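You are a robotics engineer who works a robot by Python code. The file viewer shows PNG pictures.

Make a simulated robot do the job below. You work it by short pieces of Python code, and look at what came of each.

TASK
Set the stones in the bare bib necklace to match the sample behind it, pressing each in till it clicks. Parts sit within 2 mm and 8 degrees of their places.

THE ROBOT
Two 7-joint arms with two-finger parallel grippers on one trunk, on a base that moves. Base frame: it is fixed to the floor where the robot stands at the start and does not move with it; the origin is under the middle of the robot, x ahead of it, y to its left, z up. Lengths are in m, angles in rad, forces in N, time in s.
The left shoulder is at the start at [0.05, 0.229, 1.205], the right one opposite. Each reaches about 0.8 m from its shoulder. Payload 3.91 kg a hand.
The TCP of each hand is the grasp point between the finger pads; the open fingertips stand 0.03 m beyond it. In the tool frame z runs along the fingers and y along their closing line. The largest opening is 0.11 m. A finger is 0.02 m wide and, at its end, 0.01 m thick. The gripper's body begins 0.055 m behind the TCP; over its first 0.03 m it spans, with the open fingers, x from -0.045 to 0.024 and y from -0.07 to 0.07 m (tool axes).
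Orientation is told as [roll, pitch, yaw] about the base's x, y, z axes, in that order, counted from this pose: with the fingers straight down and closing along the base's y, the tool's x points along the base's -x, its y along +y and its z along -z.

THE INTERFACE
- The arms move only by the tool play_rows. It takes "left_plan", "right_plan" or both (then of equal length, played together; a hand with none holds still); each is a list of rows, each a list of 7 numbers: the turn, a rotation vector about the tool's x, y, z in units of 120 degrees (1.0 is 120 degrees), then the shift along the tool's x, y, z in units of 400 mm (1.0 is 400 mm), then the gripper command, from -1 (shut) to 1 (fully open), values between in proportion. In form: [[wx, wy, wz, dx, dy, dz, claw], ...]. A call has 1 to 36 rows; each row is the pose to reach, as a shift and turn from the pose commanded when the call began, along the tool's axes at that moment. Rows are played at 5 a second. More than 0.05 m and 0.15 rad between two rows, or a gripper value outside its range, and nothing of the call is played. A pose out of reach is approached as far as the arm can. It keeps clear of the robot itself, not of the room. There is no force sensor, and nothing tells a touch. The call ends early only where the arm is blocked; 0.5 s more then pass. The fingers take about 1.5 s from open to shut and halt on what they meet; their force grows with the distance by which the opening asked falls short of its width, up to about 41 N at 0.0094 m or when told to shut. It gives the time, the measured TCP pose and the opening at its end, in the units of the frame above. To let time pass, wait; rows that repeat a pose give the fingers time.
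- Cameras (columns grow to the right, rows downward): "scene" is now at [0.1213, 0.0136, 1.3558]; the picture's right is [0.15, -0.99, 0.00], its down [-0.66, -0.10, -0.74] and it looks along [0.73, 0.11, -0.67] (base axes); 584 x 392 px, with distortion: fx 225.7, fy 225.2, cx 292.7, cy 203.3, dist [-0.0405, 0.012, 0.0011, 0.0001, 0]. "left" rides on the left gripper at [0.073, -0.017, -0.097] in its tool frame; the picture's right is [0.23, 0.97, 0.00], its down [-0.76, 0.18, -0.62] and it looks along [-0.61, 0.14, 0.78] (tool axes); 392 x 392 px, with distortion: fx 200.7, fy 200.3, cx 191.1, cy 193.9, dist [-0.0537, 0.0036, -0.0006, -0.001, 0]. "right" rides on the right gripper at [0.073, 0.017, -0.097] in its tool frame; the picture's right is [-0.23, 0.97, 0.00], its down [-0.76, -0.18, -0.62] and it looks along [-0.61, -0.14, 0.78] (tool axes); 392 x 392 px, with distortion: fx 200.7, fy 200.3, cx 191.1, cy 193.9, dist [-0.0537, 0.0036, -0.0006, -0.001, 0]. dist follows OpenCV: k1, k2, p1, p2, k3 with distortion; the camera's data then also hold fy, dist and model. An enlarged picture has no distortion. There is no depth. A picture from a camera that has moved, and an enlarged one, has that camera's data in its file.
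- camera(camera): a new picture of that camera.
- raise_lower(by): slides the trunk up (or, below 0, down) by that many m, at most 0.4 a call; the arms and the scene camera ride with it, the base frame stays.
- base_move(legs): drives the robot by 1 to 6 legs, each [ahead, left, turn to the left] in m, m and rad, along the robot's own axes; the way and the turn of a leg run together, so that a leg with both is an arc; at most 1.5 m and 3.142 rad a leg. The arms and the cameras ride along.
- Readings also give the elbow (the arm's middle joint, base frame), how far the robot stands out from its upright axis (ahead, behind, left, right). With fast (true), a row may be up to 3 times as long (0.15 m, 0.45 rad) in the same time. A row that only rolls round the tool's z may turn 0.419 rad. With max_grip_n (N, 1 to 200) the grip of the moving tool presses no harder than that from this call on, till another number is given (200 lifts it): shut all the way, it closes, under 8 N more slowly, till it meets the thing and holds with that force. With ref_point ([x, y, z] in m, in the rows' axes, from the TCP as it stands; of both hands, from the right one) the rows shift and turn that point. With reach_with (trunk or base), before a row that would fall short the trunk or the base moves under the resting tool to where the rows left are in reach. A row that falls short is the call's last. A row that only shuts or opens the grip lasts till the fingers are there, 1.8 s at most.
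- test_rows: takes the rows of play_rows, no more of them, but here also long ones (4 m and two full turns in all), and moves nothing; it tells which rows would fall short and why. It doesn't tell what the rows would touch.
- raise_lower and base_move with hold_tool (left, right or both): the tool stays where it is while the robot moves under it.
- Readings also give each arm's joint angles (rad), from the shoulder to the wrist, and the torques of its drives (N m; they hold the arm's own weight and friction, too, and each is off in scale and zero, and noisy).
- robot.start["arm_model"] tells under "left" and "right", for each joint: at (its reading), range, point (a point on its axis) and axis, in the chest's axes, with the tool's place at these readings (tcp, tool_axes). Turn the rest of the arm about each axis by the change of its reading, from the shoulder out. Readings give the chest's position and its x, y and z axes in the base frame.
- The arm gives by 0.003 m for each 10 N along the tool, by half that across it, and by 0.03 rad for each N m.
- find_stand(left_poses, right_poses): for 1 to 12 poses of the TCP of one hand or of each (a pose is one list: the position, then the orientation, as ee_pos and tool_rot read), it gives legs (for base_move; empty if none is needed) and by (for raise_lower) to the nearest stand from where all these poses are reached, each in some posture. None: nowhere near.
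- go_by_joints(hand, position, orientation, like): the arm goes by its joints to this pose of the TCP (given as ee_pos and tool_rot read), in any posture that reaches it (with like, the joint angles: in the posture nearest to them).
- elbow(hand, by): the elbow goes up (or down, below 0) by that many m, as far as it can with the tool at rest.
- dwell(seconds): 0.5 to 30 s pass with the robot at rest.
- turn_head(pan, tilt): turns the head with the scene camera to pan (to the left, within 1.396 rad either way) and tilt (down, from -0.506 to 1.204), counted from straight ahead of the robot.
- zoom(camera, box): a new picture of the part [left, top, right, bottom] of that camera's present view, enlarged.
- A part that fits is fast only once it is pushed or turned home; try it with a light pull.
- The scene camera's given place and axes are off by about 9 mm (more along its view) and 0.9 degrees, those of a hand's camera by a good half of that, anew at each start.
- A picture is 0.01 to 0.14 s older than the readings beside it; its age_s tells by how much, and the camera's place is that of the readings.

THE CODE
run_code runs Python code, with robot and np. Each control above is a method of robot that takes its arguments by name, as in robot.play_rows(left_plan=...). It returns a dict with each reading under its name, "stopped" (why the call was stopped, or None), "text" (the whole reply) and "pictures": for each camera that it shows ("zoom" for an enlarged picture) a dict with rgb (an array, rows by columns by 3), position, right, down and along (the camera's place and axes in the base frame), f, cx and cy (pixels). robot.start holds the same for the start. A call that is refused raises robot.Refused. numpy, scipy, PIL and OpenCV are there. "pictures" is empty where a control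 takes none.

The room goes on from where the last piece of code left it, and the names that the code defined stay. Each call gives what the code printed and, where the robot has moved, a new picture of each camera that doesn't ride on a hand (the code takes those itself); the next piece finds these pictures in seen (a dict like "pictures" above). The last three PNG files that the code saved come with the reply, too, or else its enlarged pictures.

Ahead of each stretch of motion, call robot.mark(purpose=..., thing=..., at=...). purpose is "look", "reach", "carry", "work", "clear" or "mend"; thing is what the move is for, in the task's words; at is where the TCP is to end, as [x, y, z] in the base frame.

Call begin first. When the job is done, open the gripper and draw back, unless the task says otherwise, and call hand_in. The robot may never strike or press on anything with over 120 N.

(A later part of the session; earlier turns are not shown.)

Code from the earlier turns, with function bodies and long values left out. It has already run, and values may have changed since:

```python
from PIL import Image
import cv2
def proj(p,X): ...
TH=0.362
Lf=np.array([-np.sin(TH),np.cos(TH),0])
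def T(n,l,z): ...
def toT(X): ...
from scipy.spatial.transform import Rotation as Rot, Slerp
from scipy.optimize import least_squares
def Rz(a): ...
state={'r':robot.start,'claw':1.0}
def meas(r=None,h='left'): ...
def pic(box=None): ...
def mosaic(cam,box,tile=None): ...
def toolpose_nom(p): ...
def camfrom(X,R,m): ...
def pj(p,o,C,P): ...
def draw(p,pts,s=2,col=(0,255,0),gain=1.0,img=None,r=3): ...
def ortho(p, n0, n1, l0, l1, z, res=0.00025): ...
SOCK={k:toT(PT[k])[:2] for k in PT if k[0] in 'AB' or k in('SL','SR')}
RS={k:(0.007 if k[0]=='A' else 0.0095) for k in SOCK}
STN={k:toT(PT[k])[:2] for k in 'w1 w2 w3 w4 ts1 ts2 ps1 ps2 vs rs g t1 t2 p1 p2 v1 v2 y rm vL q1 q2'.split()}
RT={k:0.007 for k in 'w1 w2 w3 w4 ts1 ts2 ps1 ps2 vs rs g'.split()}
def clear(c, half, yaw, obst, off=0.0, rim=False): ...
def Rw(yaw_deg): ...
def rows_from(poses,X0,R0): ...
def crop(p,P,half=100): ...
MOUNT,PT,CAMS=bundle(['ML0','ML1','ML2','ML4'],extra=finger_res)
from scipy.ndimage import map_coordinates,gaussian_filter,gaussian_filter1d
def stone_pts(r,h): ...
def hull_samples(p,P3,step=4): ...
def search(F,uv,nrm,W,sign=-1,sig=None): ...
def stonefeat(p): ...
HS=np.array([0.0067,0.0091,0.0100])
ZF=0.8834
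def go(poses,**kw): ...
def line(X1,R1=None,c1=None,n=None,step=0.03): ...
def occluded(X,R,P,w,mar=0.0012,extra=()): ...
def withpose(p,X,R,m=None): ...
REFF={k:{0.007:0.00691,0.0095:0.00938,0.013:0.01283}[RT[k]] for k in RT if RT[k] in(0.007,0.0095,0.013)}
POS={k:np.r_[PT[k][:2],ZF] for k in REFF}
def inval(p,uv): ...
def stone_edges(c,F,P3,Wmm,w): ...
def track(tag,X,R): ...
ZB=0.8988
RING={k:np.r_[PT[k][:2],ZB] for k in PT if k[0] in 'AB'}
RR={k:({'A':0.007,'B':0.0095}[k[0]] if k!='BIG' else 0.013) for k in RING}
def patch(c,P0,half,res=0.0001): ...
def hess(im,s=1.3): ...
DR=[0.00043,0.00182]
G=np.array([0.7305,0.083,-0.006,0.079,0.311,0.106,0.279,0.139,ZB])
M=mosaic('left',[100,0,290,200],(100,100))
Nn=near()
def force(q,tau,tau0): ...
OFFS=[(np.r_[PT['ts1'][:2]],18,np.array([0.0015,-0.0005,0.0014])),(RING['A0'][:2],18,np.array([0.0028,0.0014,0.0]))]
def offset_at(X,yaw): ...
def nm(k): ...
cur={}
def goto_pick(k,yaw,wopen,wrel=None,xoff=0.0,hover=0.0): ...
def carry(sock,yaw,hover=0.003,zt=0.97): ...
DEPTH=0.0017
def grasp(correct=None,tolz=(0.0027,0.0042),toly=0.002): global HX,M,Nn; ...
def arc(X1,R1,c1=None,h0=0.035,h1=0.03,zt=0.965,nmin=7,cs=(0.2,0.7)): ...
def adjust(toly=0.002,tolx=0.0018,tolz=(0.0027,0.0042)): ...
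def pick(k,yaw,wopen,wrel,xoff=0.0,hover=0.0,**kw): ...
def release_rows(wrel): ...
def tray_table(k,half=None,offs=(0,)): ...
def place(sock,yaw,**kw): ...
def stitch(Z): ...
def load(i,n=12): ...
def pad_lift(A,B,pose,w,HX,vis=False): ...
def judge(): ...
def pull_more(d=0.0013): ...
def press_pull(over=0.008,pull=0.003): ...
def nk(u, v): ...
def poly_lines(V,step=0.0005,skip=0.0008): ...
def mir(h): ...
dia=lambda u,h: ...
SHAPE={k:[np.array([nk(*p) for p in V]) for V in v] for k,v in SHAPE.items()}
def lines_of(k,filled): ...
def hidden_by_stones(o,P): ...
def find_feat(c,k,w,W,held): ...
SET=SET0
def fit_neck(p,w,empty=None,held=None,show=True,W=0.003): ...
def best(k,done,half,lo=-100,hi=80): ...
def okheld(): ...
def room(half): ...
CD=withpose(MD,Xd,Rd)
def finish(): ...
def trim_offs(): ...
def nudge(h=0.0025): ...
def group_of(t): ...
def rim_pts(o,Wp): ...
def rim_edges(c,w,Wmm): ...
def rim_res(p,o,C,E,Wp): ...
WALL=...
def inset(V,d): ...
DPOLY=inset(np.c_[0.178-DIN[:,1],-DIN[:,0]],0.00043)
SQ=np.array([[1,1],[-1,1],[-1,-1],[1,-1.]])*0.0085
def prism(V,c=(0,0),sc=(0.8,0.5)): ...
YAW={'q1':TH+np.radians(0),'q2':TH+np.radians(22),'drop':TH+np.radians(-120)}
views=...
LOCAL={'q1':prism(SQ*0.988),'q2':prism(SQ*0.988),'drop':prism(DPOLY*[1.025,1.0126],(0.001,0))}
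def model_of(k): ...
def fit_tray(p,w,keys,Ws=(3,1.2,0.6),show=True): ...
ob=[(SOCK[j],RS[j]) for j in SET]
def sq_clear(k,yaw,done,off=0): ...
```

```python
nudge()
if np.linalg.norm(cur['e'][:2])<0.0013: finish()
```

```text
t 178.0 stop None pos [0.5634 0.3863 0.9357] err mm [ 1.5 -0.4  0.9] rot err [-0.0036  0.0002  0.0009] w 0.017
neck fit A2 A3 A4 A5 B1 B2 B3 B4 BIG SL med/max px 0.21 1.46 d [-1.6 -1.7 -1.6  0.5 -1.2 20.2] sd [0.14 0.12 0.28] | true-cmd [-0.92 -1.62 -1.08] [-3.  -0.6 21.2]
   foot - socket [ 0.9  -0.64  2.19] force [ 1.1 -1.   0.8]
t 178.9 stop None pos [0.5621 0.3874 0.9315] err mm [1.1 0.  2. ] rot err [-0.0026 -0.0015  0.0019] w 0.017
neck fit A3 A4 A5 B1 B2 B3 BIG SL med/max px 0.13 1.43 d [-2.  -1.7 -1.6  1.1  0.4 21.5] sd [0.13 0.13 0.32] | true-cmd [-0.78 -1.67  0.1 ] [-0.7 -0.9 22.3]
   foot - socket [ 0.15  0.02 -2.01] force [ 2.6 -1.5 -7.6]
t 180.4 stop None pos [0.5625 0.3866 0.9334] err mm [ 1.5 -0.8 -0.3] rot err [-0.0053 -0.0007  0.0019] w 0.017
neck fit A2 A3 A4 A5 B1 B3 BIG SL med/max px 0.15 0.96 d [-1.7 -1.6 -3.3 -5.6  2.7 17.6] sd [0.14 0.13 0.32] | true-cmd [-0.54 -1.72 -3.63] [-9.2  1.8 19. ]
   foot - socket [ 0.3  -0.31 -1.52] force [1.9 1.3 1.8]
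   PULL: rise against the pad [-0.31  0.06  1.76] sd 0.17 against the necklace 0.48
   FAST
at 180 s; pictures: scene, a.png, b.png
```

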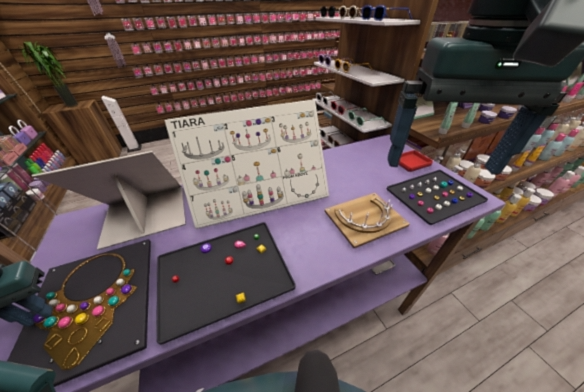

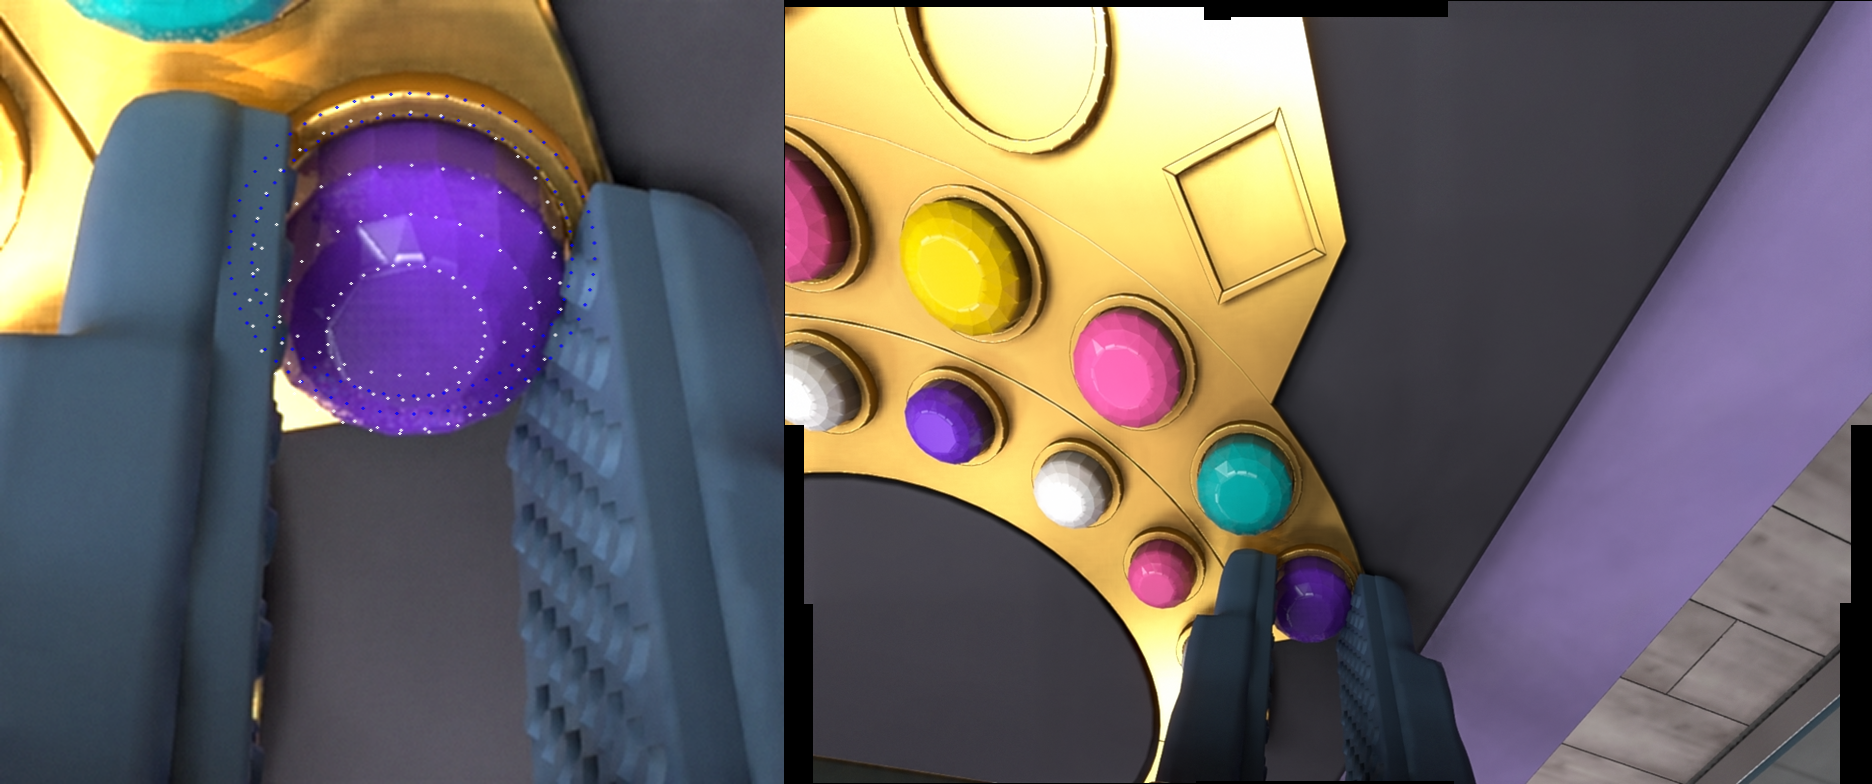

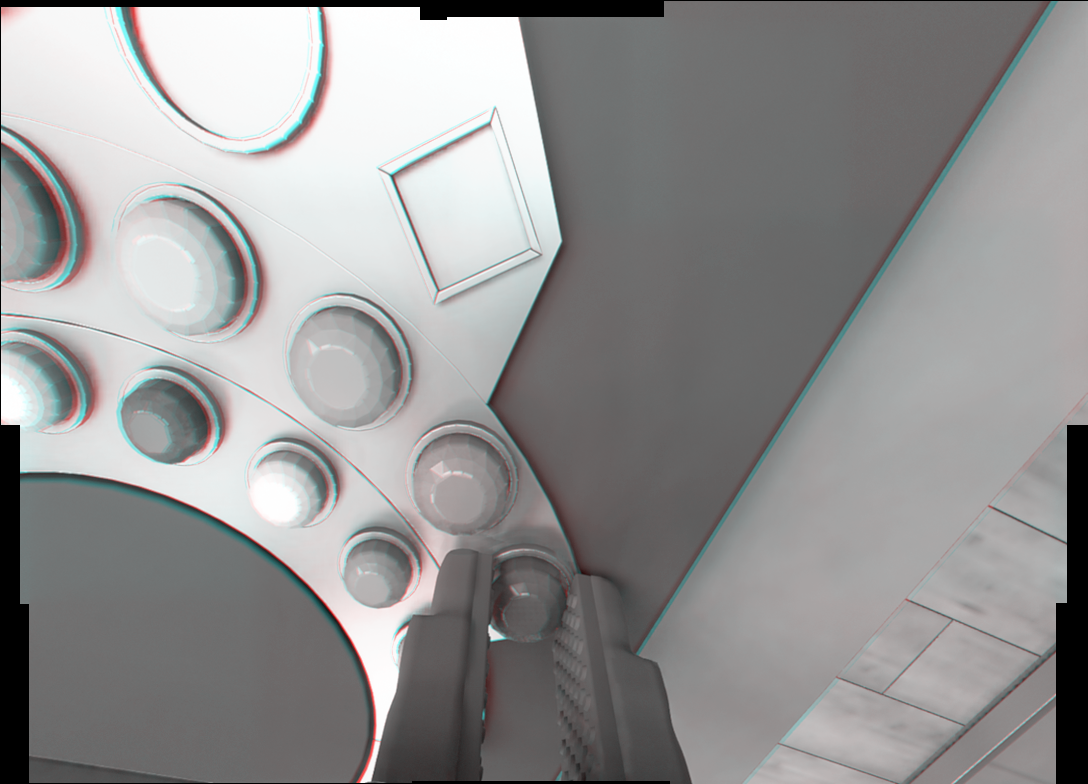

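```python
TYAW={'DROP':TH+G[2],'SL':TH+G[2]+np.pi/4,'SR':TH+G[2]+np.pi/4};SYM={'DROP':2*np.pi,'SL':np.pi/2,'SR':np.pi/2}
def held_pts():
    k=cur['k'];return (stone_pts(REFF[k],HS)*[1,1,-1] if k in REFF else LOCAL[k]@cur['HR'].T)+cur['HX']
def fit_held_shape():
    k=cur['k'];X,R=cur['pose'];f0=cur['foot'];w=cur['w']
    p=pic([152,140,228,216]);p['X'],p['R']=meas();c=withpose(p,np.zeros(3),np.eye(3));F=stonefeat(p)
    HRf=lambda a:R.T@Rz(YAW[k]+a);x=np.array([f0[0],0,0.]);P3=lambda x,L:L@HRf(x[2]).T+[x[0],x[1],f0[2]]
    for W in (1.5,0.8,0.5,0.4):
        i0,i1,t,nr=hull_samples(c,P3(x,LOCAL[k]),step=2);L=LOCAL[k][i0]*(1-t[:,None])+LOCAL[k][i1]*t[:,None];S=P3(x,L);uv=proj(c,S)
        ok=inval(c,uv)&~occluded(np.zeros(3),np.eye(3),S,w+0.001,mar=0.0008);L,uv,nr=L[ok],uv[ok],nr[ok]
        off,g=search(F,uv,nr,W*c['f']/150);tg=uv+nr*off[:,None];wt=(g>4)*1.
        s=least_squares(lambda x:np.r_[((proj(c,P3(x,L))-tg)*nr).sum(1)*wt*.4,x[1]/0.0002,x[2]/0.1],x,x_scale=[1e-3,1e-3,.05],loss='soft_l1',f_scale=.4);x=s.x
    cur['HX']=np.array([x[0],x[1],f0[2]]);cur['HR']=HRf(x[2]);cur['tau0']=state['r']['left_joint torques']
    print('held',(cur['HX']*1000).round(2),'turned by',np.degrees(x[2]).round(2),'deg; axis in tool',np.degrees(np.arctan2(cur['HR'][1,0],cur['HR'][0,0])).round(2),'n',int(wt.sum()),'med px',np.median(np.abs(s.fun[:-2]/.4)).round(2))
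    im=draw(c,held_pts(),s=3,gain=1.1,r=1,col=(0,255,255));Image.fromarray(draw(c,P3(x,L)[::3],s=3,img=im,r=1,col=(0,0,255))).save('g.png')
def yaw_err(R):
    if cur['sock'] not in TYAW: return 0.
    a=R@cur['HR'][:,0];d=np.arctan2(a[1],a[0])-TYAW[cur['sock']];s=SYM[cur['sock']];return (d+s/2)%s-s/2
print(toT(POS['drop']),np.degrees(YAW['drop']-TH))
STN['drop']=toT(POS['drop'])[:2]
tray_table('drop',half=0.014)
print(clear(STN['drop'],0.014,YAW['drop']-TH,[(STN[j],RT[j]) for j in STN if j!='drop' and j not in SET.values()],rim=True))
goto_pick('drop',float(np.degrees(YAW['drop']-TH)),0.028,wrel=0.0228,xoff=0.0)
if adjust(toly=0.001): grasp(correct=False);fit_held_shape()
```

```text
[ 0.6888 -0.2535  0.8835] -118.66472885407936
drop 0 {-100: 17, -90: 20, -80: 18, -70: 18, -60: 18, -50: 19, -40: 20, -30: 17, -20: 16, -10: 16, 0: 17, 10: 18, 20: 16, 30: 16, 40: 16, 50: 18}
0.016907093888531337
t 181.3 stop None pos [0.5627 0.3882 0.9316] err mm [1.7 0.8 1.1] rot err [-0.0053 -0.0007  0.0019] w 0.0229
t 186.8 stop None pos [0.7334 0.0068 0.9178] err mm [0.7 0.9 1.5] rot err [-0.0028 -0.0057  0.0001] w 0.0278
tray fit: stones 6 walls [(2, 0.4)] med 0.2 d [-0.4 -0.3 -0.8 -1.6  3.3 -1.2] sd [0.04 0.05 0.09] | true-cmd [0.7  0.42 0.27] [-3.  -2.9 -1. ]
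   foot in tool frame [ 0.64  0.38 33.1 ]
t 187.3 stop None pos [0.7333 0.0069 0.9178] err mm [0.6 1.  1.5] rot err [-0.0028 -0.0057  0.0001] w 0.0176
tray fit: stones 3 walls [(2, 0.2)] med 0.19 d [-0.4 -0.4 -0.8 -1.6  3.  -0.9] sd [0.06 0.06 0.14] | true-cmd [0.68 0.49 0.28] [-3.  -3.1 -0.7]
held [ 0.47  0.23 33.11] turned by 0.23 deg; axis in tool 179.73 n 143 med px 0.16
at 187 s; pictures: scene, a.png, g.png
```

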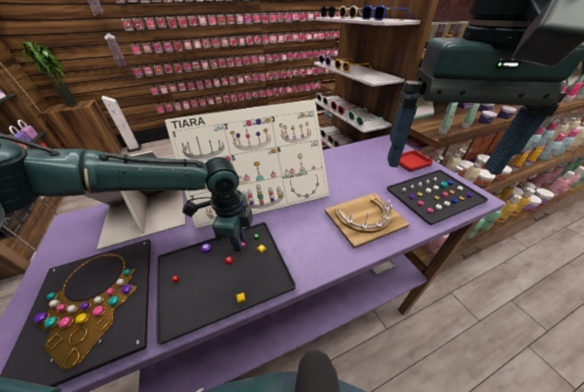

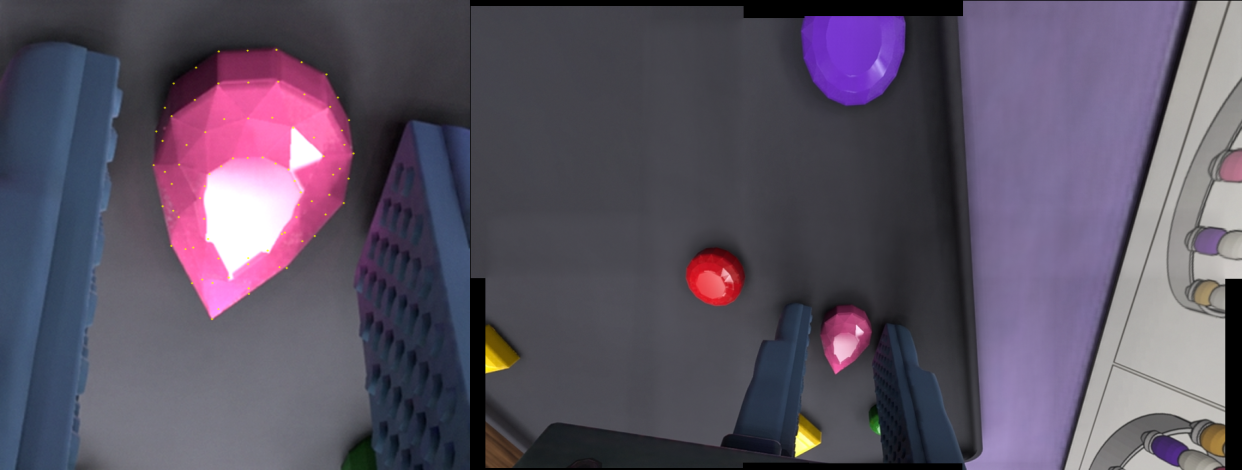

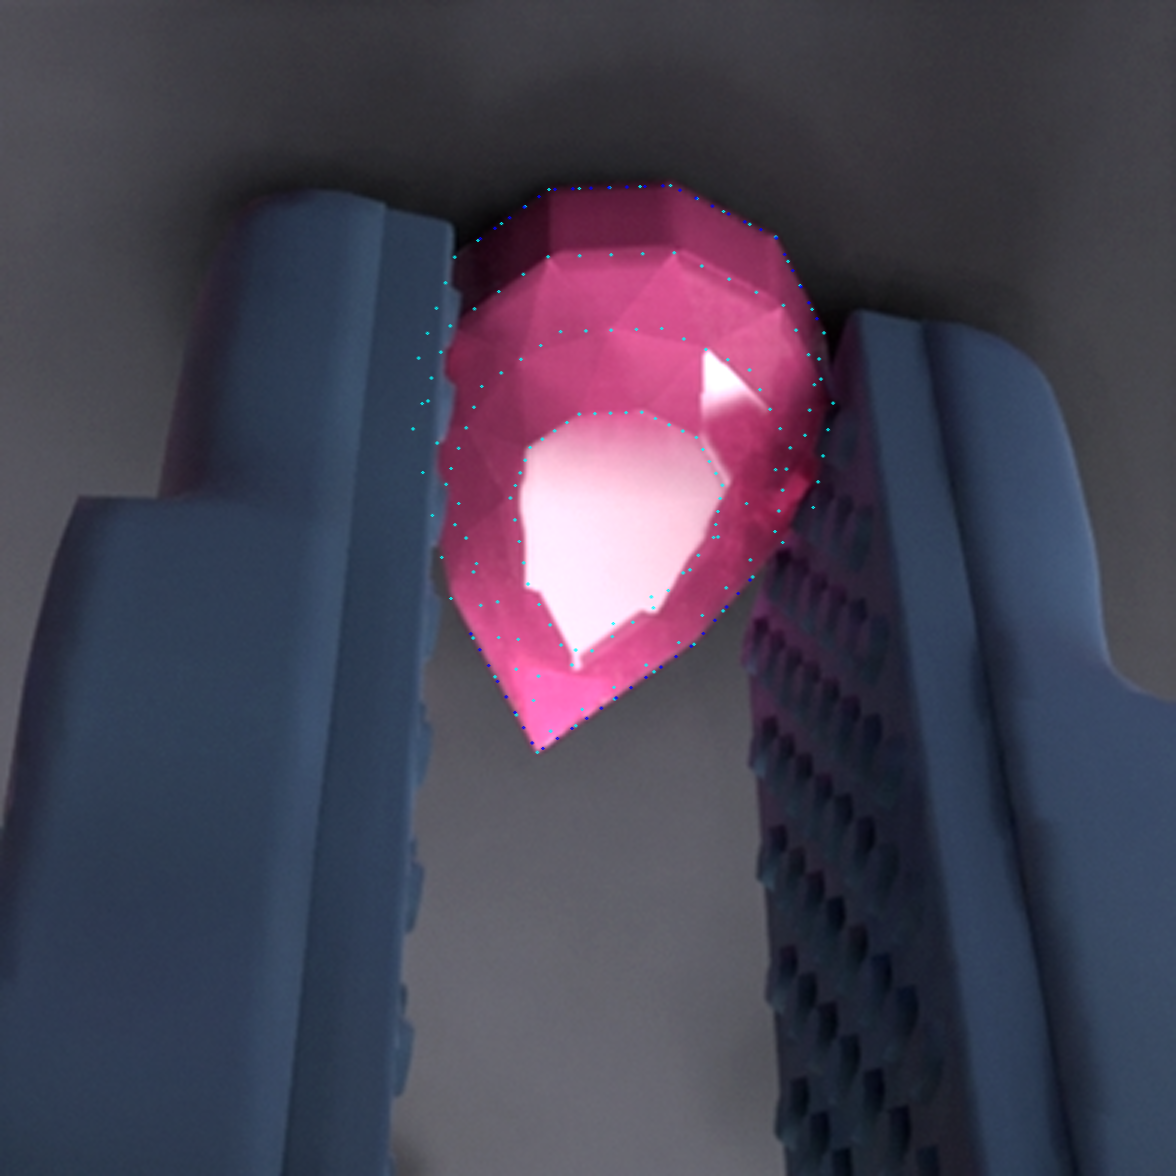

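```python
for k,u in(('SL',-0.04),('SR',0.04)): SHAPE[k]=[np.array([nk(*p) for p in dia(u,h*2**.5)]) for h in(0.00875,0.0101)]
def look_sock(tag,first=False):
    global M,Nn
    k=cur['sock'];HX=cur['HX'];rad={'drop':0.012,'q1':0.0087,'q2':0.0087}.get(cur['k'],RT[cur['k']])
    M=mosaic('left',[24,30 if k in TYAW or k=='BIG' else 4,368,248],(94,112));X,R,o=fit_neck(M,cur['w'],held=(HX,rad));track(tag+k,X,R)
    if first: OFFS.append((X[:2],cur['pyaw'],X-state['C'][0]));cur['tau0']=state['r']['left_joint torques']
    cur['e']=X+R@HX-RING[k];cur['pose']=(X,R);r=state['r'];cur['eyaw']=yaw_err(R)
    print('   foot - socket',(cur['e']*1000).round(2),'turn off by',np.degrees(cur['eyaw']).round(2),'force',force(r['left_joint angles'],r['left_joint torques'],cur['tau0']).round(1))
    Nn=pic([152,134,228,210]);c=withpose(Nn,X,R)
    a=draw(c,lines_of(k,False)[0][::2]+RING[k],s=2,r=1,col=(0,0,255),gain=1.2);a=draw(c,X+held_pts()@R.T,s=2,img=a,r=1,col=(255,255,255))
    b=cv2.resize(M['rgb'],(int(784*M['rgb'].shape[1]/M['rgb'].shape[0]),784),interpolation=cv2.INTER_AREA)
    Image.fromarray(np.hstack([a,b])[:,:1990]).save('a.png');return X,R
def carry(sock,yaw,hover=0.003,zt=0.97):
    cur.update(sock=sock)
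    if sock in TYAW: yaw=yaw-np.degrees(yaw_err(Rw(yaw))+state['dneck'][5])
    cur['pyaw']=yaw;R1=Rw(yaw);tgt=RING[sock]+[0,0,hover]-R1@cur['HX'];P=arc(tgt-offset_at(tgt,yaw),R1,zt=zt)
    t=robot.test_rows(left_plan=rows_from(P,*state['C']))['text']
    if 'every row is in reach' not in t: print(t);return None
    POS.pop(cur['k'],None);robot.mark(purpose='carry',thing=cur['name'],at=tgt.tolist())
    go(P);return look_sock('hover',first=True)
trim_offs();OFFS[:]=[o for o in OFFS if o[0]@Lf[:2]<-0.03]+[(RING['DROP'][:2],0,np.array([0.0002,0.0005,-0.0007]))]
state['dneck']=np.array([-1.5,0.3,-1.0,0,0,19])/1000
carry('DROP',0,hover=0.004)
```

```text
t 192.3 stop None pos [0.4872 0.2744 0.9356] err mm [0.8 0.6 0.1] rot err [-0.0053 -0.0061 -0.0008] w 0.0176
Traceback (most recent call last):
  File "code86", line 5, in look_sock
    M=mosaic('left',[24,30 if k in TYAW or k=='BIG' else 4,368,248],(94,112));X,R,o=fit_neck(M,cur['w'],held=(HX,rad));track(tag+k,X,R)
                                                                                    ~~~~~~~~^^^^^^^^^^^^^^^^^^^^^^^^^^
  File "code71", line 10, in fit_neck
    s=least_squares(lambda d:np.r_[d[:3]/[0.002,0.002,0.002],d[3:]/[0.005,0.005,0.012],((pj(p,*camfrom(*pose(d),MOUNT),P)-uv)*wt).ravel()/0.3],d,x_scale=1e-3,loss='soft_l1' if W_!=W else 'cauchy',f_scale=1.5 if W_!=W else 4);d=s.x
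  File "code71", line 10, in <lambda>
    s=least_squares(lambda d:np.r_[d[:3]/[0.002,0.002,0.002],d[3:]/[0.005,0.005,0.012],((pj(p,*camfrom(*pose(d),MOUNT),P)-uv)*wt).ravel()/0.3],d,x_scale=1e-3,loss='soft_l1' if W_!=W else 'cauchy',f_scale=1.5 if W_!=W else 4);d=s.x
                                                                                         ~~^^^^^^^^^^^^^^^^^^^^^^^^^^^^^^
  File "code18", line 16, in pj
    c=(np.atleast_2d(P)-o)@C;return np.stack([p['f']*c[:,0]/c[:,2]+p['cx'],p['f']*c[:,1]/c[:,2]+p['cy']],1)
       ~~~~~~~~~~~~~~~~^~
ValueError: operands could not be broadcast together with shapes (1,0) (3,)
at 192 s; pictures: scene, 1389_zoom.png, 1390_zoom.png, 1391_zoom.png
```

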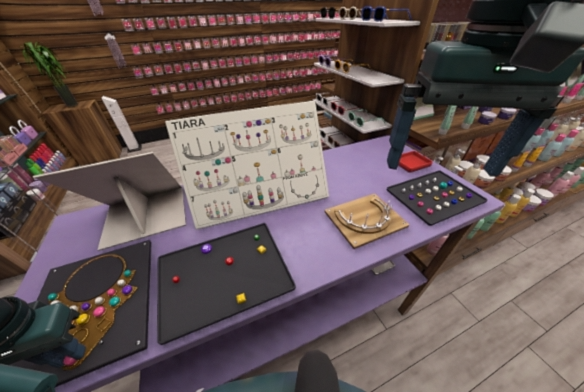

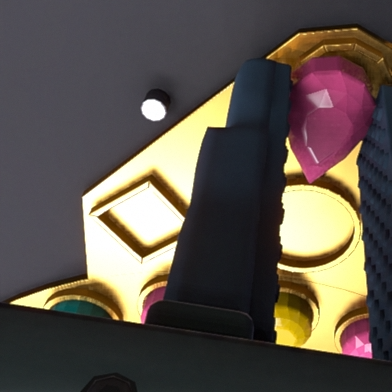

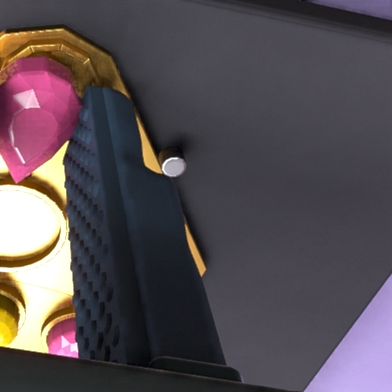

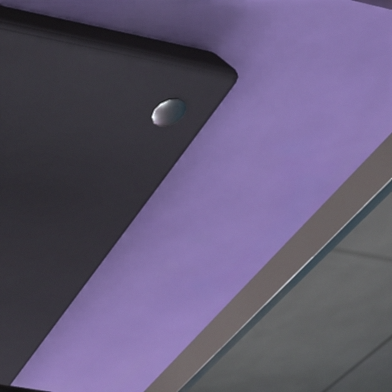

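```python
MH=mosaic('left',[125,132,275,245]);nom=toolpose_nom(MH);d0=state['dneck']
c=withpose(MH,nom[0]+d0[:3],Rot.from_rotvec(d0[3:]).as_matrix()@nom[1]);im=None
for k in ('SR','SL','BIG','DROP','B2','B3','B4','B5'): im=draw(c,lines_of(k,k in SET)[0][::3]+RING[k],s=2,r=1,col=(0,0,255),img=im)
Image.fromarray(im).save('a.png');print(im.shape)
ZP=ZB-0.0017
Image.fromarray(ortho(CD,0.53,0.63,0.02,0.15,ZP,0.0001)).save('b.png')
```

```text
(1394, 1842, 3)
at 192 s; pictures: a.png, b.png
```

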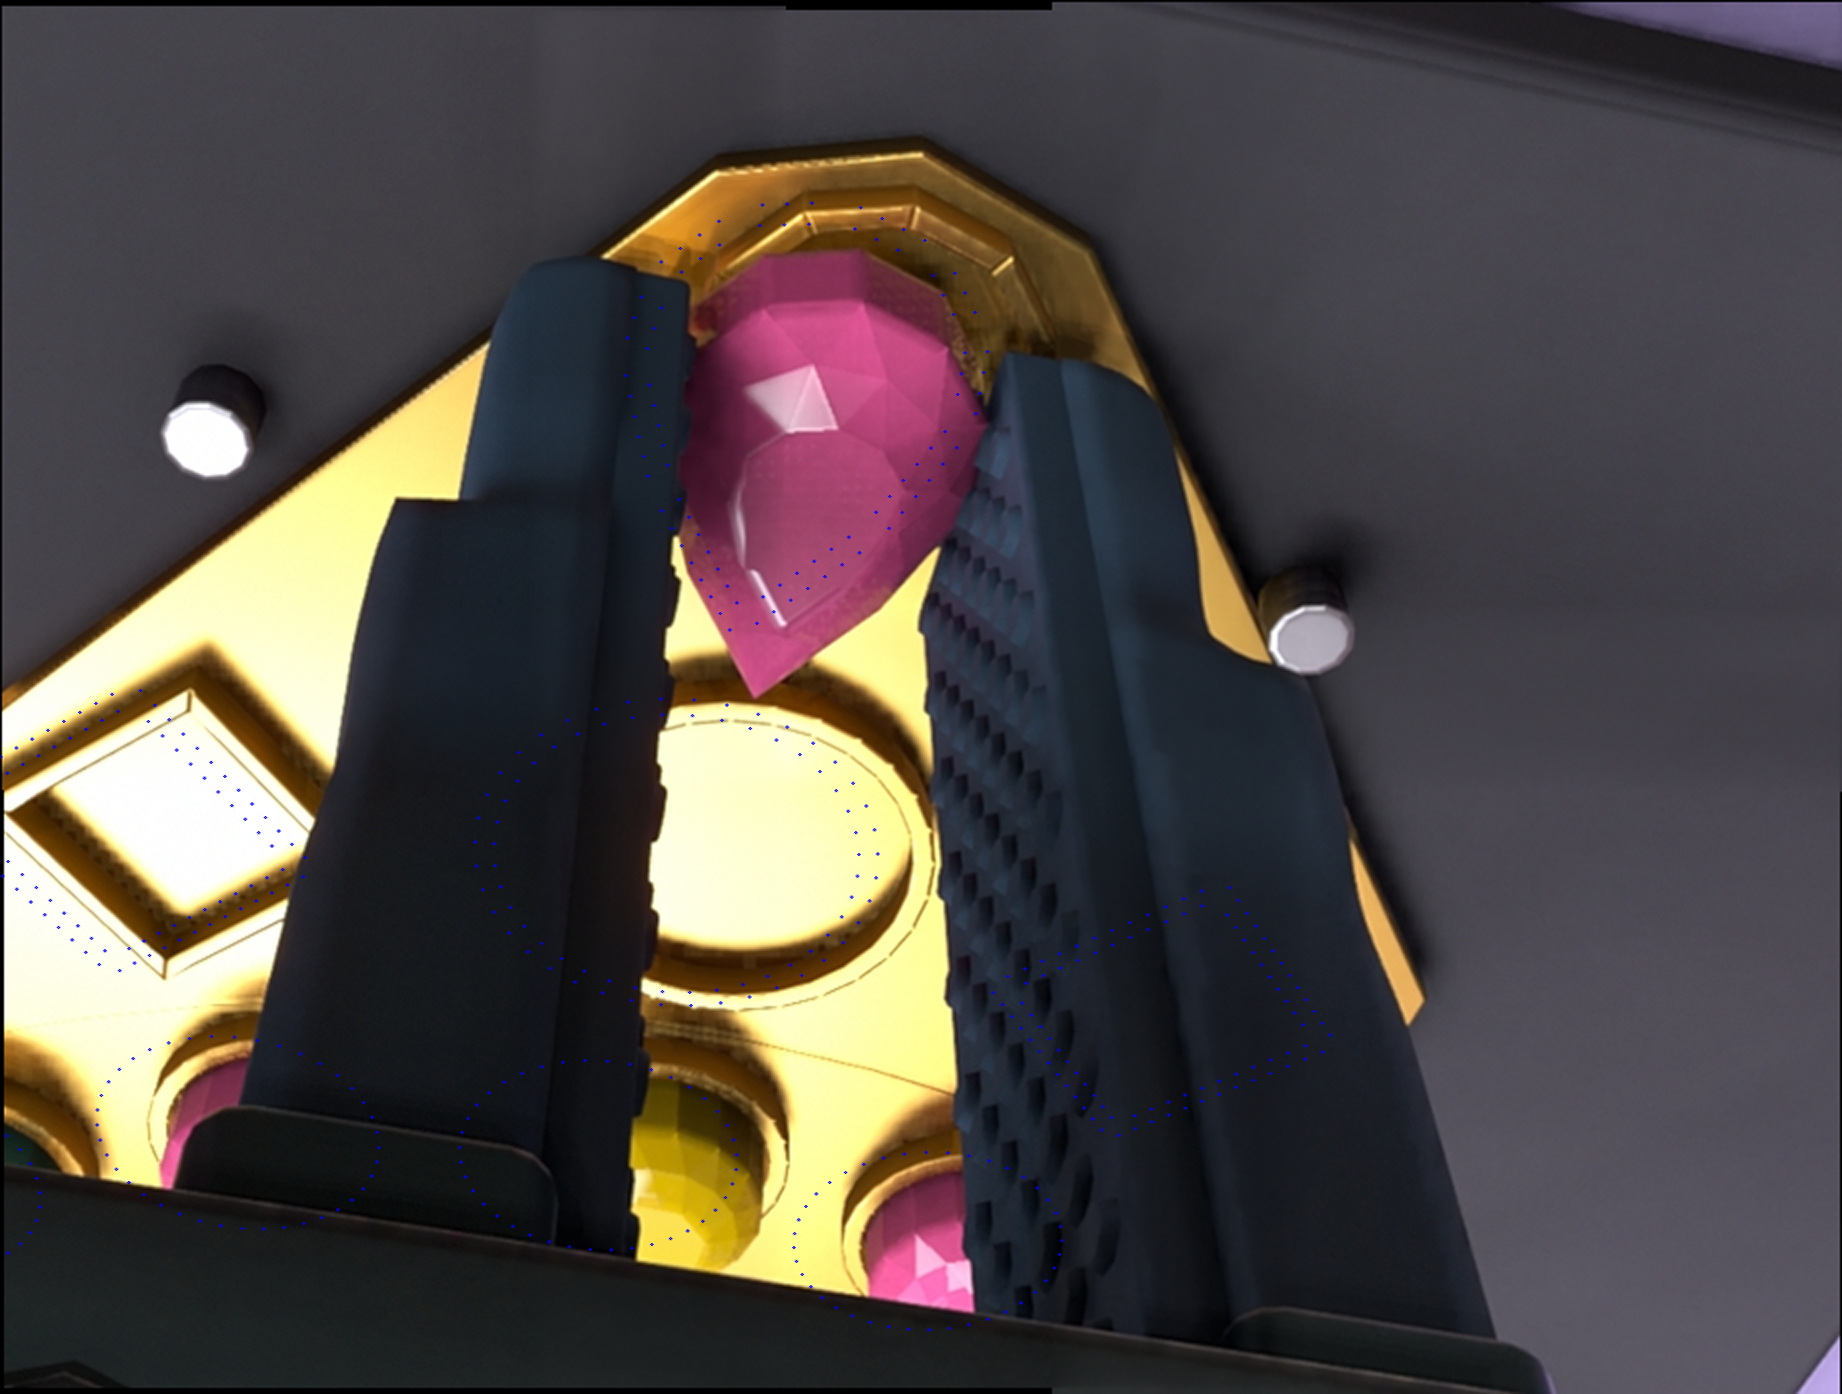

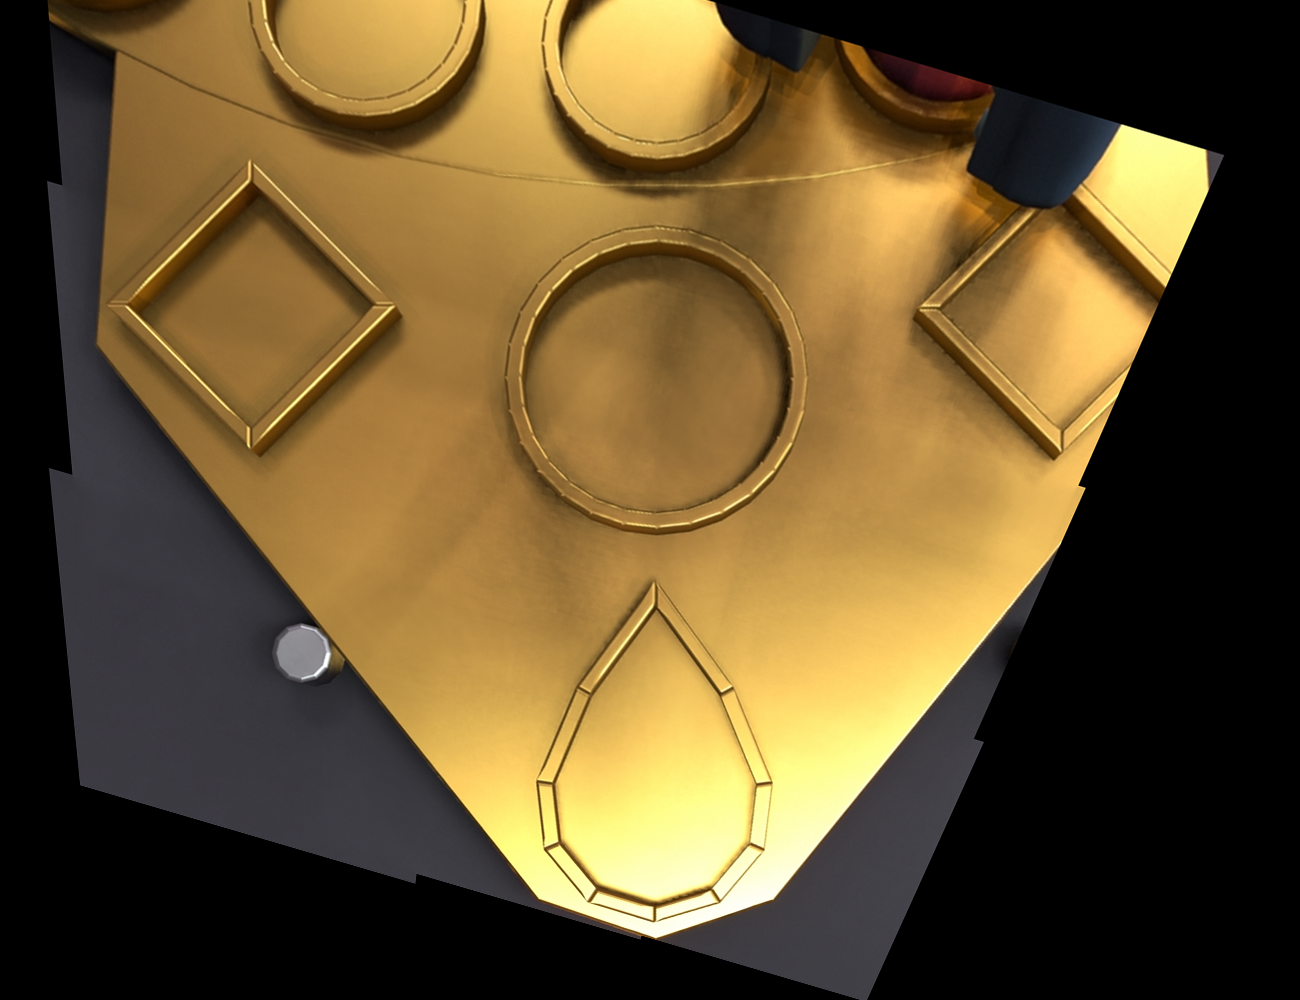

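```python
def bpt(u,v): return T(0.63-v*1e-4,0.15-u*1e-4,ZP)
def mirror(P): ax=nk(0,0.1)-nk(0,0);ax[2]=0;ax/=np.linalg.norm(ax);o=nk(0,0);o[2]=P[2];return o+2*((P-o)@ax)*ax-(P-o)
PLATE=[bpt(117,53),bpt(97,344),bpt(539,899),bpt(656,938),bpt(774,899)];PLATE+=[mirror(PLATE[1]),mirror(PLATE[0])]
def segments():
    S=[]
    for k in RING:
        rings=(1,) if k in SET else (0,1)
        if k in SHAPE:
            n=len(SHAPE[k][0])
            for i in range(n):
                P=[];Nn_=[]
                for j in rings:
                    a,b=SHAPE[k][j][i],SHAPE[k][j][(i+1)%n];L=np.linalg.norm(b-a);d=(b-a)/L;s=np.arange(0.0008,L-0.0008,0.0003)
                    P.append(a+s[:,None]*d);Nn_.append(np.tile([d[1],-d[0],0],(len(s),1)))
                S.append((k,np.concatenate(P),np.concatenate(Nn_),2))
        else:
            for a0 in np.arange(8)*np.pi/4:
                th=a0+np.linspace(0,np.pi/4,18);n_=np.c_[np.cos(th),np.sin(th),0*th]
                S.append((k,np.concatenate([RING[k]+n_*(RR[k]+DR[j]) for j in rings]),np.concatenate([n_ for j in rings]),2))
    for a,b in zip(PLATE[:-1],PLATE[1:]):
        L=np.linalg.norm(b-a);d=(b-a)/L
        for s in np.array_split(np.arange(0.001,L-0.001,0.0004),max(1,int(L/0.012))): S.append(('plate',a+s[:,None]*d,np.tile([d[1],-d[0],0],(len(s),1)),1))
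    return S
def fit_segs(p,w,d,Ws=(0.0008,0.0004,0.0003),show=True,vis=False):
    nom=toolpose_nom(p);pose=lambda d:(nom[0]+d[:3],Rot.from_rotvec(d[3:]).as_matrix()@nom[1]);I=p['rgb'].astype(np.float32).mean(2);SG=segments()
    for W in Ws:
        X,R=pose(d);c=withpose(p,X,R);hull=cv2.convexHull(proj(c,X+held_pts()@R.T).astype(np.float32));ts=np.arange(-W-0.0006,W+0.00061,0.00005);E=[]
        for k,P,n_,order in SG:
            if ((P-c['position'])@c['along']).min()<0.05: continue
            uv=proj(c,P);ok=inval(c,uv)
            if ok.sum()<8: continue
            ok&=~occluded(X,R,P,w,mar=0.0009)&np.array([cv2.pointPolygonTest(hull,(float(u),float(v)),True)<-0.0007*p['f']/0.15 for u,v in uv])
            if SET: ok&=~hidden_by_stones(c['position'],P)
            if ok.sum()<10: continue
            P,n_=P[ok],n_[ok];Q=proj(c,(P[:,None]+ts[None,:,None]*n_[:,None]).reshape(-1,3));pr=map_coordinates(I,[Q[:,1],Q[:,0]],order=3,mode='nearest',prefilter=False).reshape(len(P),-1)
            e=np.sqrt(np.abs(gaussian_filter1d(pr,2.6,axis=1,order=order))*(4 if order==2 else 1)+0.3).mean(0);m=np.abs(ts)<=W+1e-9;e=e[m];j=e.argmax()
            if j==0 or j==len(e)-1: continue
            t=ts[m][j]+0.00005*.5*(e[j-1]-e[j+1])/(e[j-1]-2*e[j]+e[j+1])
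            tg=proj(c,P+n_*t);nn=proj(c,P+n_*1e-4)-proj(c,P);tt=proj(c,P+np.cross(n_,[0,0,1])*1e-4)-proj(c,P);tt/=np.linalg.norm(tt,axis=1)[:,None];nr=np.c_[tt[:,1],-tt[:,0]];nr*=np.sign((nr*nn).sum(1))[:,None]
            E.append((k,P,tg,nr,min(1,np.sqrt(len(P)/30))*(0.5 if k=='plate' else 1)))
        def res(d):
            o,C=camfrom(*pose(d),MOUNT);return np.array([((pj(p,o,C,P)-tg)*nr).sum(1).mean()*wt for k,P,tg,nr,wt in E])
        s=least_squares(lambda d:np.r_[(d[:3]-[0,0,-0.001])/[0.003,0.003,0.0015],d[3:]/[0.004,0.004,0.02],res(d)/(0.5*p['f']/1200)],d,x_scale=1e-3,loss='cauchy',f_scale=2);d=s.x
    X,R=pose(d);sd=np.sqrt(np.diag(np.linalg.inv(s.jac.T@s.jac)));r_=res(d);state['dlast']=d
    if show: print('seg fit',{k:sum(e[0]==k for e in E) for k in dict.fromkeys(e[0] for e in E)},'med/90% px',np.median(np.abs(r_)).round(2),np.percentile(np.abs(r_),90).round(2),'d',(d*1000).round(1),'sd',(sd[:3]*1000).round(2),'| true-cmd',((X-state['C'][0])*1000).round(2))
    if vis: Image.fromarray(draw(withpose(p,X,R),np.concatenate([e[1][::2] for e in E]),s=2,r=1,col=(0,0,255))[:1400,:1990]).save('b.png')
    return X,R,d
man=[(SHAPE['SR'][1][2],191,690),(SHAPE['SR'][0][2],189,708),(SHAPE['SR'][1][0],164,978),(SHAPE['SR'][0][0],166,960),(SHAPE['DROP'][1][5],917,207),(SHAPE['DROP'][0][5],910,229),(SHAPE['DROP'][1][4],804,212),(SHAPE['DROP'][0][4],813,231),(SHAPE['DROP'][1][6],1012,256),(SHAPE['DROP'][0][6],993,272),(PLATE[1],1425,998)]
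Pm=np.array([m[0] for m in man]);um=(np.array([m[1:] for m in man])+.5)/2-.5
pose=lambda d:(nom[0]+d[:3],Rot.from_rotvec(d[3:]).as_matrix()@nom[1])
s=least_squares(lambda d:np.r_[d[:3]/0.003,d[3:]/[0.004,0.004,0.02],(pj(MH,*camfrom(*pose(d),MOUNT),Pm)-um).ravel()],d0,x_scale=1e-3,loss='soft_l1');print(s.x*1000,s.fun[6:].round(1))
X,R=pose(s.x);print('by hand',(X+R@cur['HX']-RING['DROP'])*1000,np.degrees(yaw_err(R)))
MH=mosaic('left',[108,132,275,245]);X,R,dd=fit_segs(MH,cur['w'],s.x,vis=True);print('refined',(X+R@cur['HX']-RING['DROP'])*1000,np.degrees(yaw_err(R)))
```

```text
[ 0.44   -3.3781 -1.5025  5.8776 -6.0769 16.8185] [-0.  -1.   0.   0.7  0.5  0.2  0.3  0.3 -0.5  0.2 -0.  -0.1  1.7 -0.1 -0.2  0.3 -1.6 -0.7  0.5 -1.  -0.7  2.7]
by hand [ 1.5406 -2.5455  3.0883] -0.1398297251775124
seg fit {'B3': 1, 'BIG': 4, 'SR': 4, 'DROP': 4, 'plate': 2} med/90% px 0.16 0.45 d [ 0.3 -3.1 -1.  -2.7 -0.5 20.9] sd [0.09 0.14 0.29] | true-cmd [ 1.17 -1.85 -1.11]
refined [ 1.1734 -2.5798  3.5755] 0.09294774123777803
at 192 s; pictures: b.png
```

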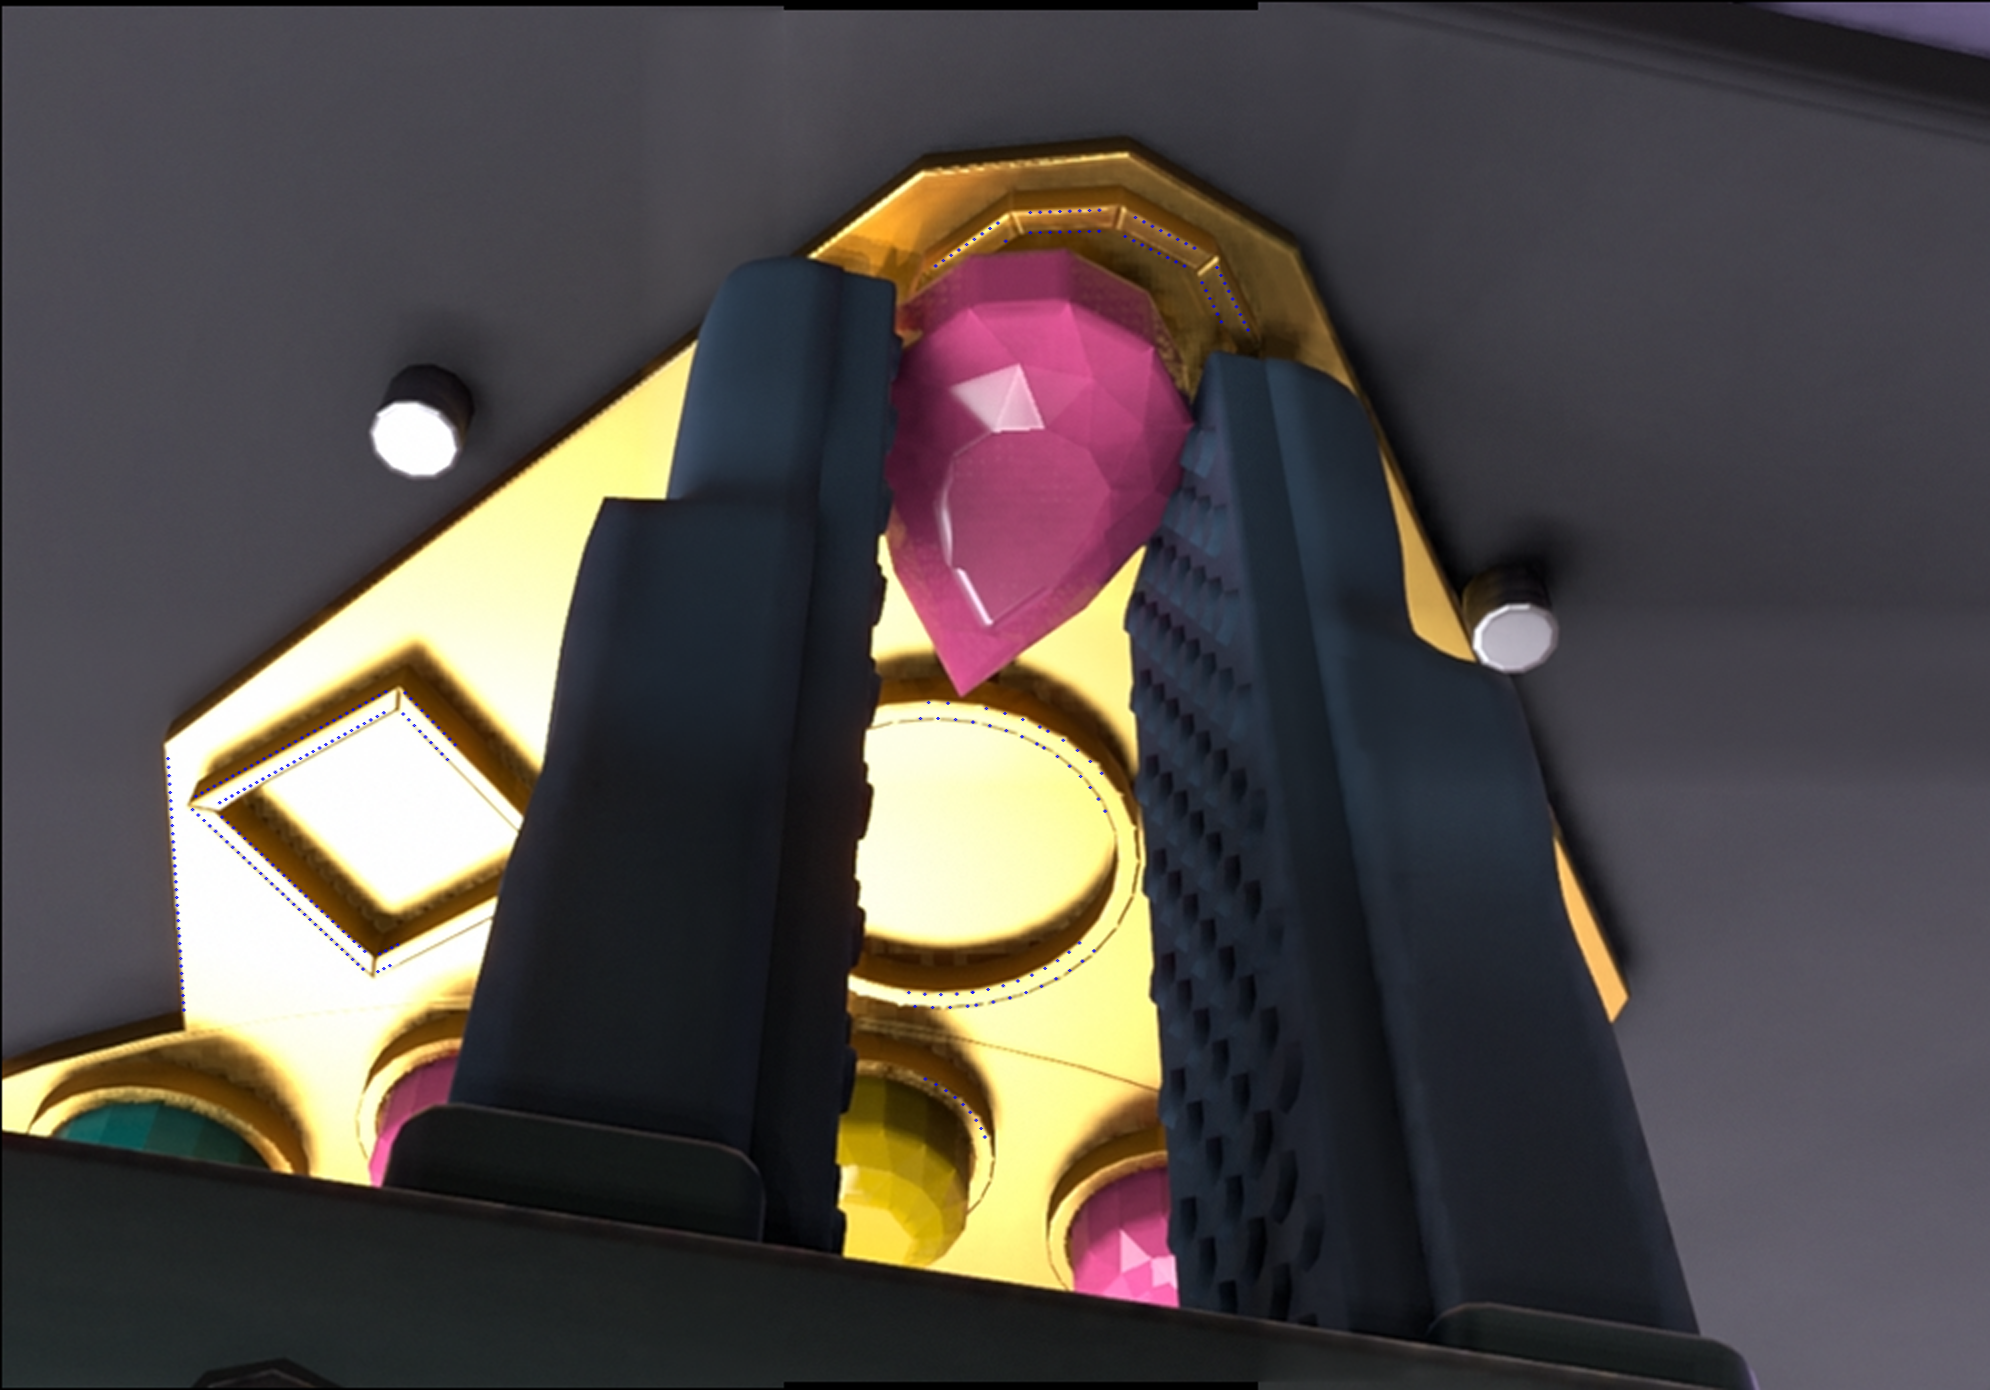

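```python
def coarse(p,w,d,W=0.004):
    nom=toolpose_nom(p);X,R=nom[0]+d[:3],Rot.from_rotvec(d[3:]).as_matrix()@nom[1];c=withpose(p,X,R);res=0.00015
    P0=RING[cur['sock']];half=0.085;im,ok,_=patch(c,P0,half,res);H=hess(im,1.2);g0=half/res
    SG=[s for s in segments() if s[3]==2];P=np.concatenate([s[1] for s in SG]);n_=np.concatenate([s[2] for s in SG])
    k=np.abs(P-P0)[:,:2].max(1)<half-W-0.001;P,n_=P[k],n_[k];uv=proj(c,P);hull=cv2.convexHull(proj(c,X+held_pts()@R.T).astype(np.float32))
    k=inval(c,uv)&~occluded(X,R,P,w,mar=0.001)&np.array([cv2.pointPolygonTest(hull,(float(u),float(v)),False)<0 for u,v in uv]);P,n_=P[k],n_[k]
    n=int(W/res);S=np.zeros((2*n+1,2*n+1))
    for p_,(a,b,_) in zip(P-P0,n_):
        ix,iy=int(round(g0+p_[0]/res)),int(round(g0+p_[1]/res));sl=np.s_[iy-n:iy+n+1,ix-n:ix+n+1]
        S+=np.sqrt(np.abs(a*a*H[0][sl]+2*a*b*H[1][sl]+b*b*H[2][sl])+0.3)
    S=gaussian_filter(S,1);iy,ix=np.unravel_index(S.argmax(),S.shape);d=d.copy();d[:2]-=np.array([ix-n,iy-n])*res
    print('   coarse shift',np.array([ix-n,iy-n])*res*1000,'peak',(S.max()/np.median(S)).round(2));return d
def look_sock(tag,first=False):
    global M,Nn
    k=cur['sock'];HX=cur['HX']
    M=mosaic('left',[50,74,340,248]);nom=toolpose_nom(M)
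    if first: d=state['dneck'].copy()
    else:
        d=state['dlast'].copy()
        if tag in('low',): d[:3]=0.5*d[:3]+0.5*(cur['pose'][0]+state['C'][0]-cur['Cprev']-nom[0])
        else: d[2]=RING[k][2]-DEPTH+0.0002-(cur['pose'][1]@HX)[2]-nom[0][2]
    X,R,d=fit_segs(M,cur['w'],coarse(M,cur['w'],d,0.004 if first else 0.0025));track(tag+k,X,R);cur['Cprev']=state['C'][0].copy()
    if first: OFFS.append((X[:2],cur['pyaw'],X-state['C'][0]));cur['tau0']=state['r']['left_joint torques']
    cur['e']=X+R@HX-RING[k];cur['pose']=(X,R);r=state['r'];cur['eyaw']=yaw_err(R)
    print('   foot - socket',(cur['e']*1000).round(2),'turn off by',np.degrees(cur['eyaw']).round(2),'force',force(r['left_joint angles'],r['left_joint torques'],cur['tau0']).round(1))
    c=withpose(M,X,R);cc=crop(c,X+R@HX+[0,0,0.003],200)
    a=draw(cc,lines_of(k,False)[0][::2]+RING[k],s=2,r=1,col=(0,0,255),gain=1.2);a=draw(cc,X+held_pts()@R.T,s=2,img=a,r=1,col=(255,255,255))
    b=draw(c,np.concatenate([lines_of(j,j in SET)[0][::4]+RING[j] for j in RING if j!=k and (RING[j]-c['position'])@c['along']>0.06]),s=1,r=1,col=(0,0,255))
    b=cv2.resize(b,(1180,int(1180*b.shape[0]/b.shape[1])),interpolation=cv2.INTER_AREA);b=np.pad(b,((0,max(0,800-b.shape[0])),(0,0),(0,0)))[:800]
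    Image.fromarray(np.hstack([a,b])).save('a.png');return X,R
def turned(Xc,Rc,e,eyaw):
    """command that takes away the offset e and turns about the stone's foot"""
    R2=Rz(-eyaw)@Rc;return Xc-e+Rc@cur['HX']-R2@cur['HX'],R2
def nudge(h=0.0022):
    e=cur['e'];Xc,Rc=state['C'];ey=cur['eyaw'] if abs(cur['eyaw'])>0.005 else 0
    X1,R1=turned(Xc,Rc,e-[0,0,min(h,e[2])],ey)
    robot.mark(purpose='carry',thing=cur['name'],at=(cur['pose'][0]+X1-Xc).tolist())
    go(line(X1,R1,n=1));look_sock('low')
def insert(over=0.0012):
    e=cur['e'];Xc,Rc=state['C'];ey=cur['eyaw'] if abs(cur['eyaw'])>0.006 else 0
    Xa,R1=turned(Xc,Rc,np.r_[e[:2],0],ey);oz=cur['pose'][0][2]-Xc[2]
    zc=Xc[2]-e[2]-DEPTH+oz-np.clip(oz,-0.0008,0.0002);cur['zseat']=zc
    robot.mark(purpose='work',thing=cur['name']+' into its socket',at=(cur['pose'][0]-e-[0,0,DEPTH]).tolist())
    z1=min(Xc[2],zc+DEPTH+0.0018)
    go([(np.r_[Xa[:2],z],R1,-1) for z in (z1,zc+DEPTH-0.0002,zc-over)]);return look_sock('touch')
cur.update(pose=(X,R),e=X+R@cur['HX']-RING['DROP'],eyaw=yaw_err(R),Cprev=state['C'][0].copy(),tau0=state['r']['left_joint torques'])
OFFS[-1]=(X[:2],0,X-state['C'][0])
nudge()
```

```text
t 193.0 stop None pos [0.4869 0.2761 0.9351] err mm [ 1.7 -0.3  1. ] rot err [-0.0053 -0.0061 -0.0008] w 0.0176
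   coarse shift [-0.3   0.15] peak 1.65
seg fit {'B3': 1, 'BIG': 5, 'SR': 4, 'DROP': 4, 'plate': 2} med/90% px 0.2 0.74 d [ 0.4 -2.8 -1.3 -3.8 -1.5 18.2] sd [0.09 0.14 0.33] | true-cmd [ 1.5  -2.25 -0.81]
   foot - socket [ 0.34 -0.44  2.49] turn off by -0.03 force [0.7 0.6 0.3]
at 193 s; pictures: scene, a.png
```

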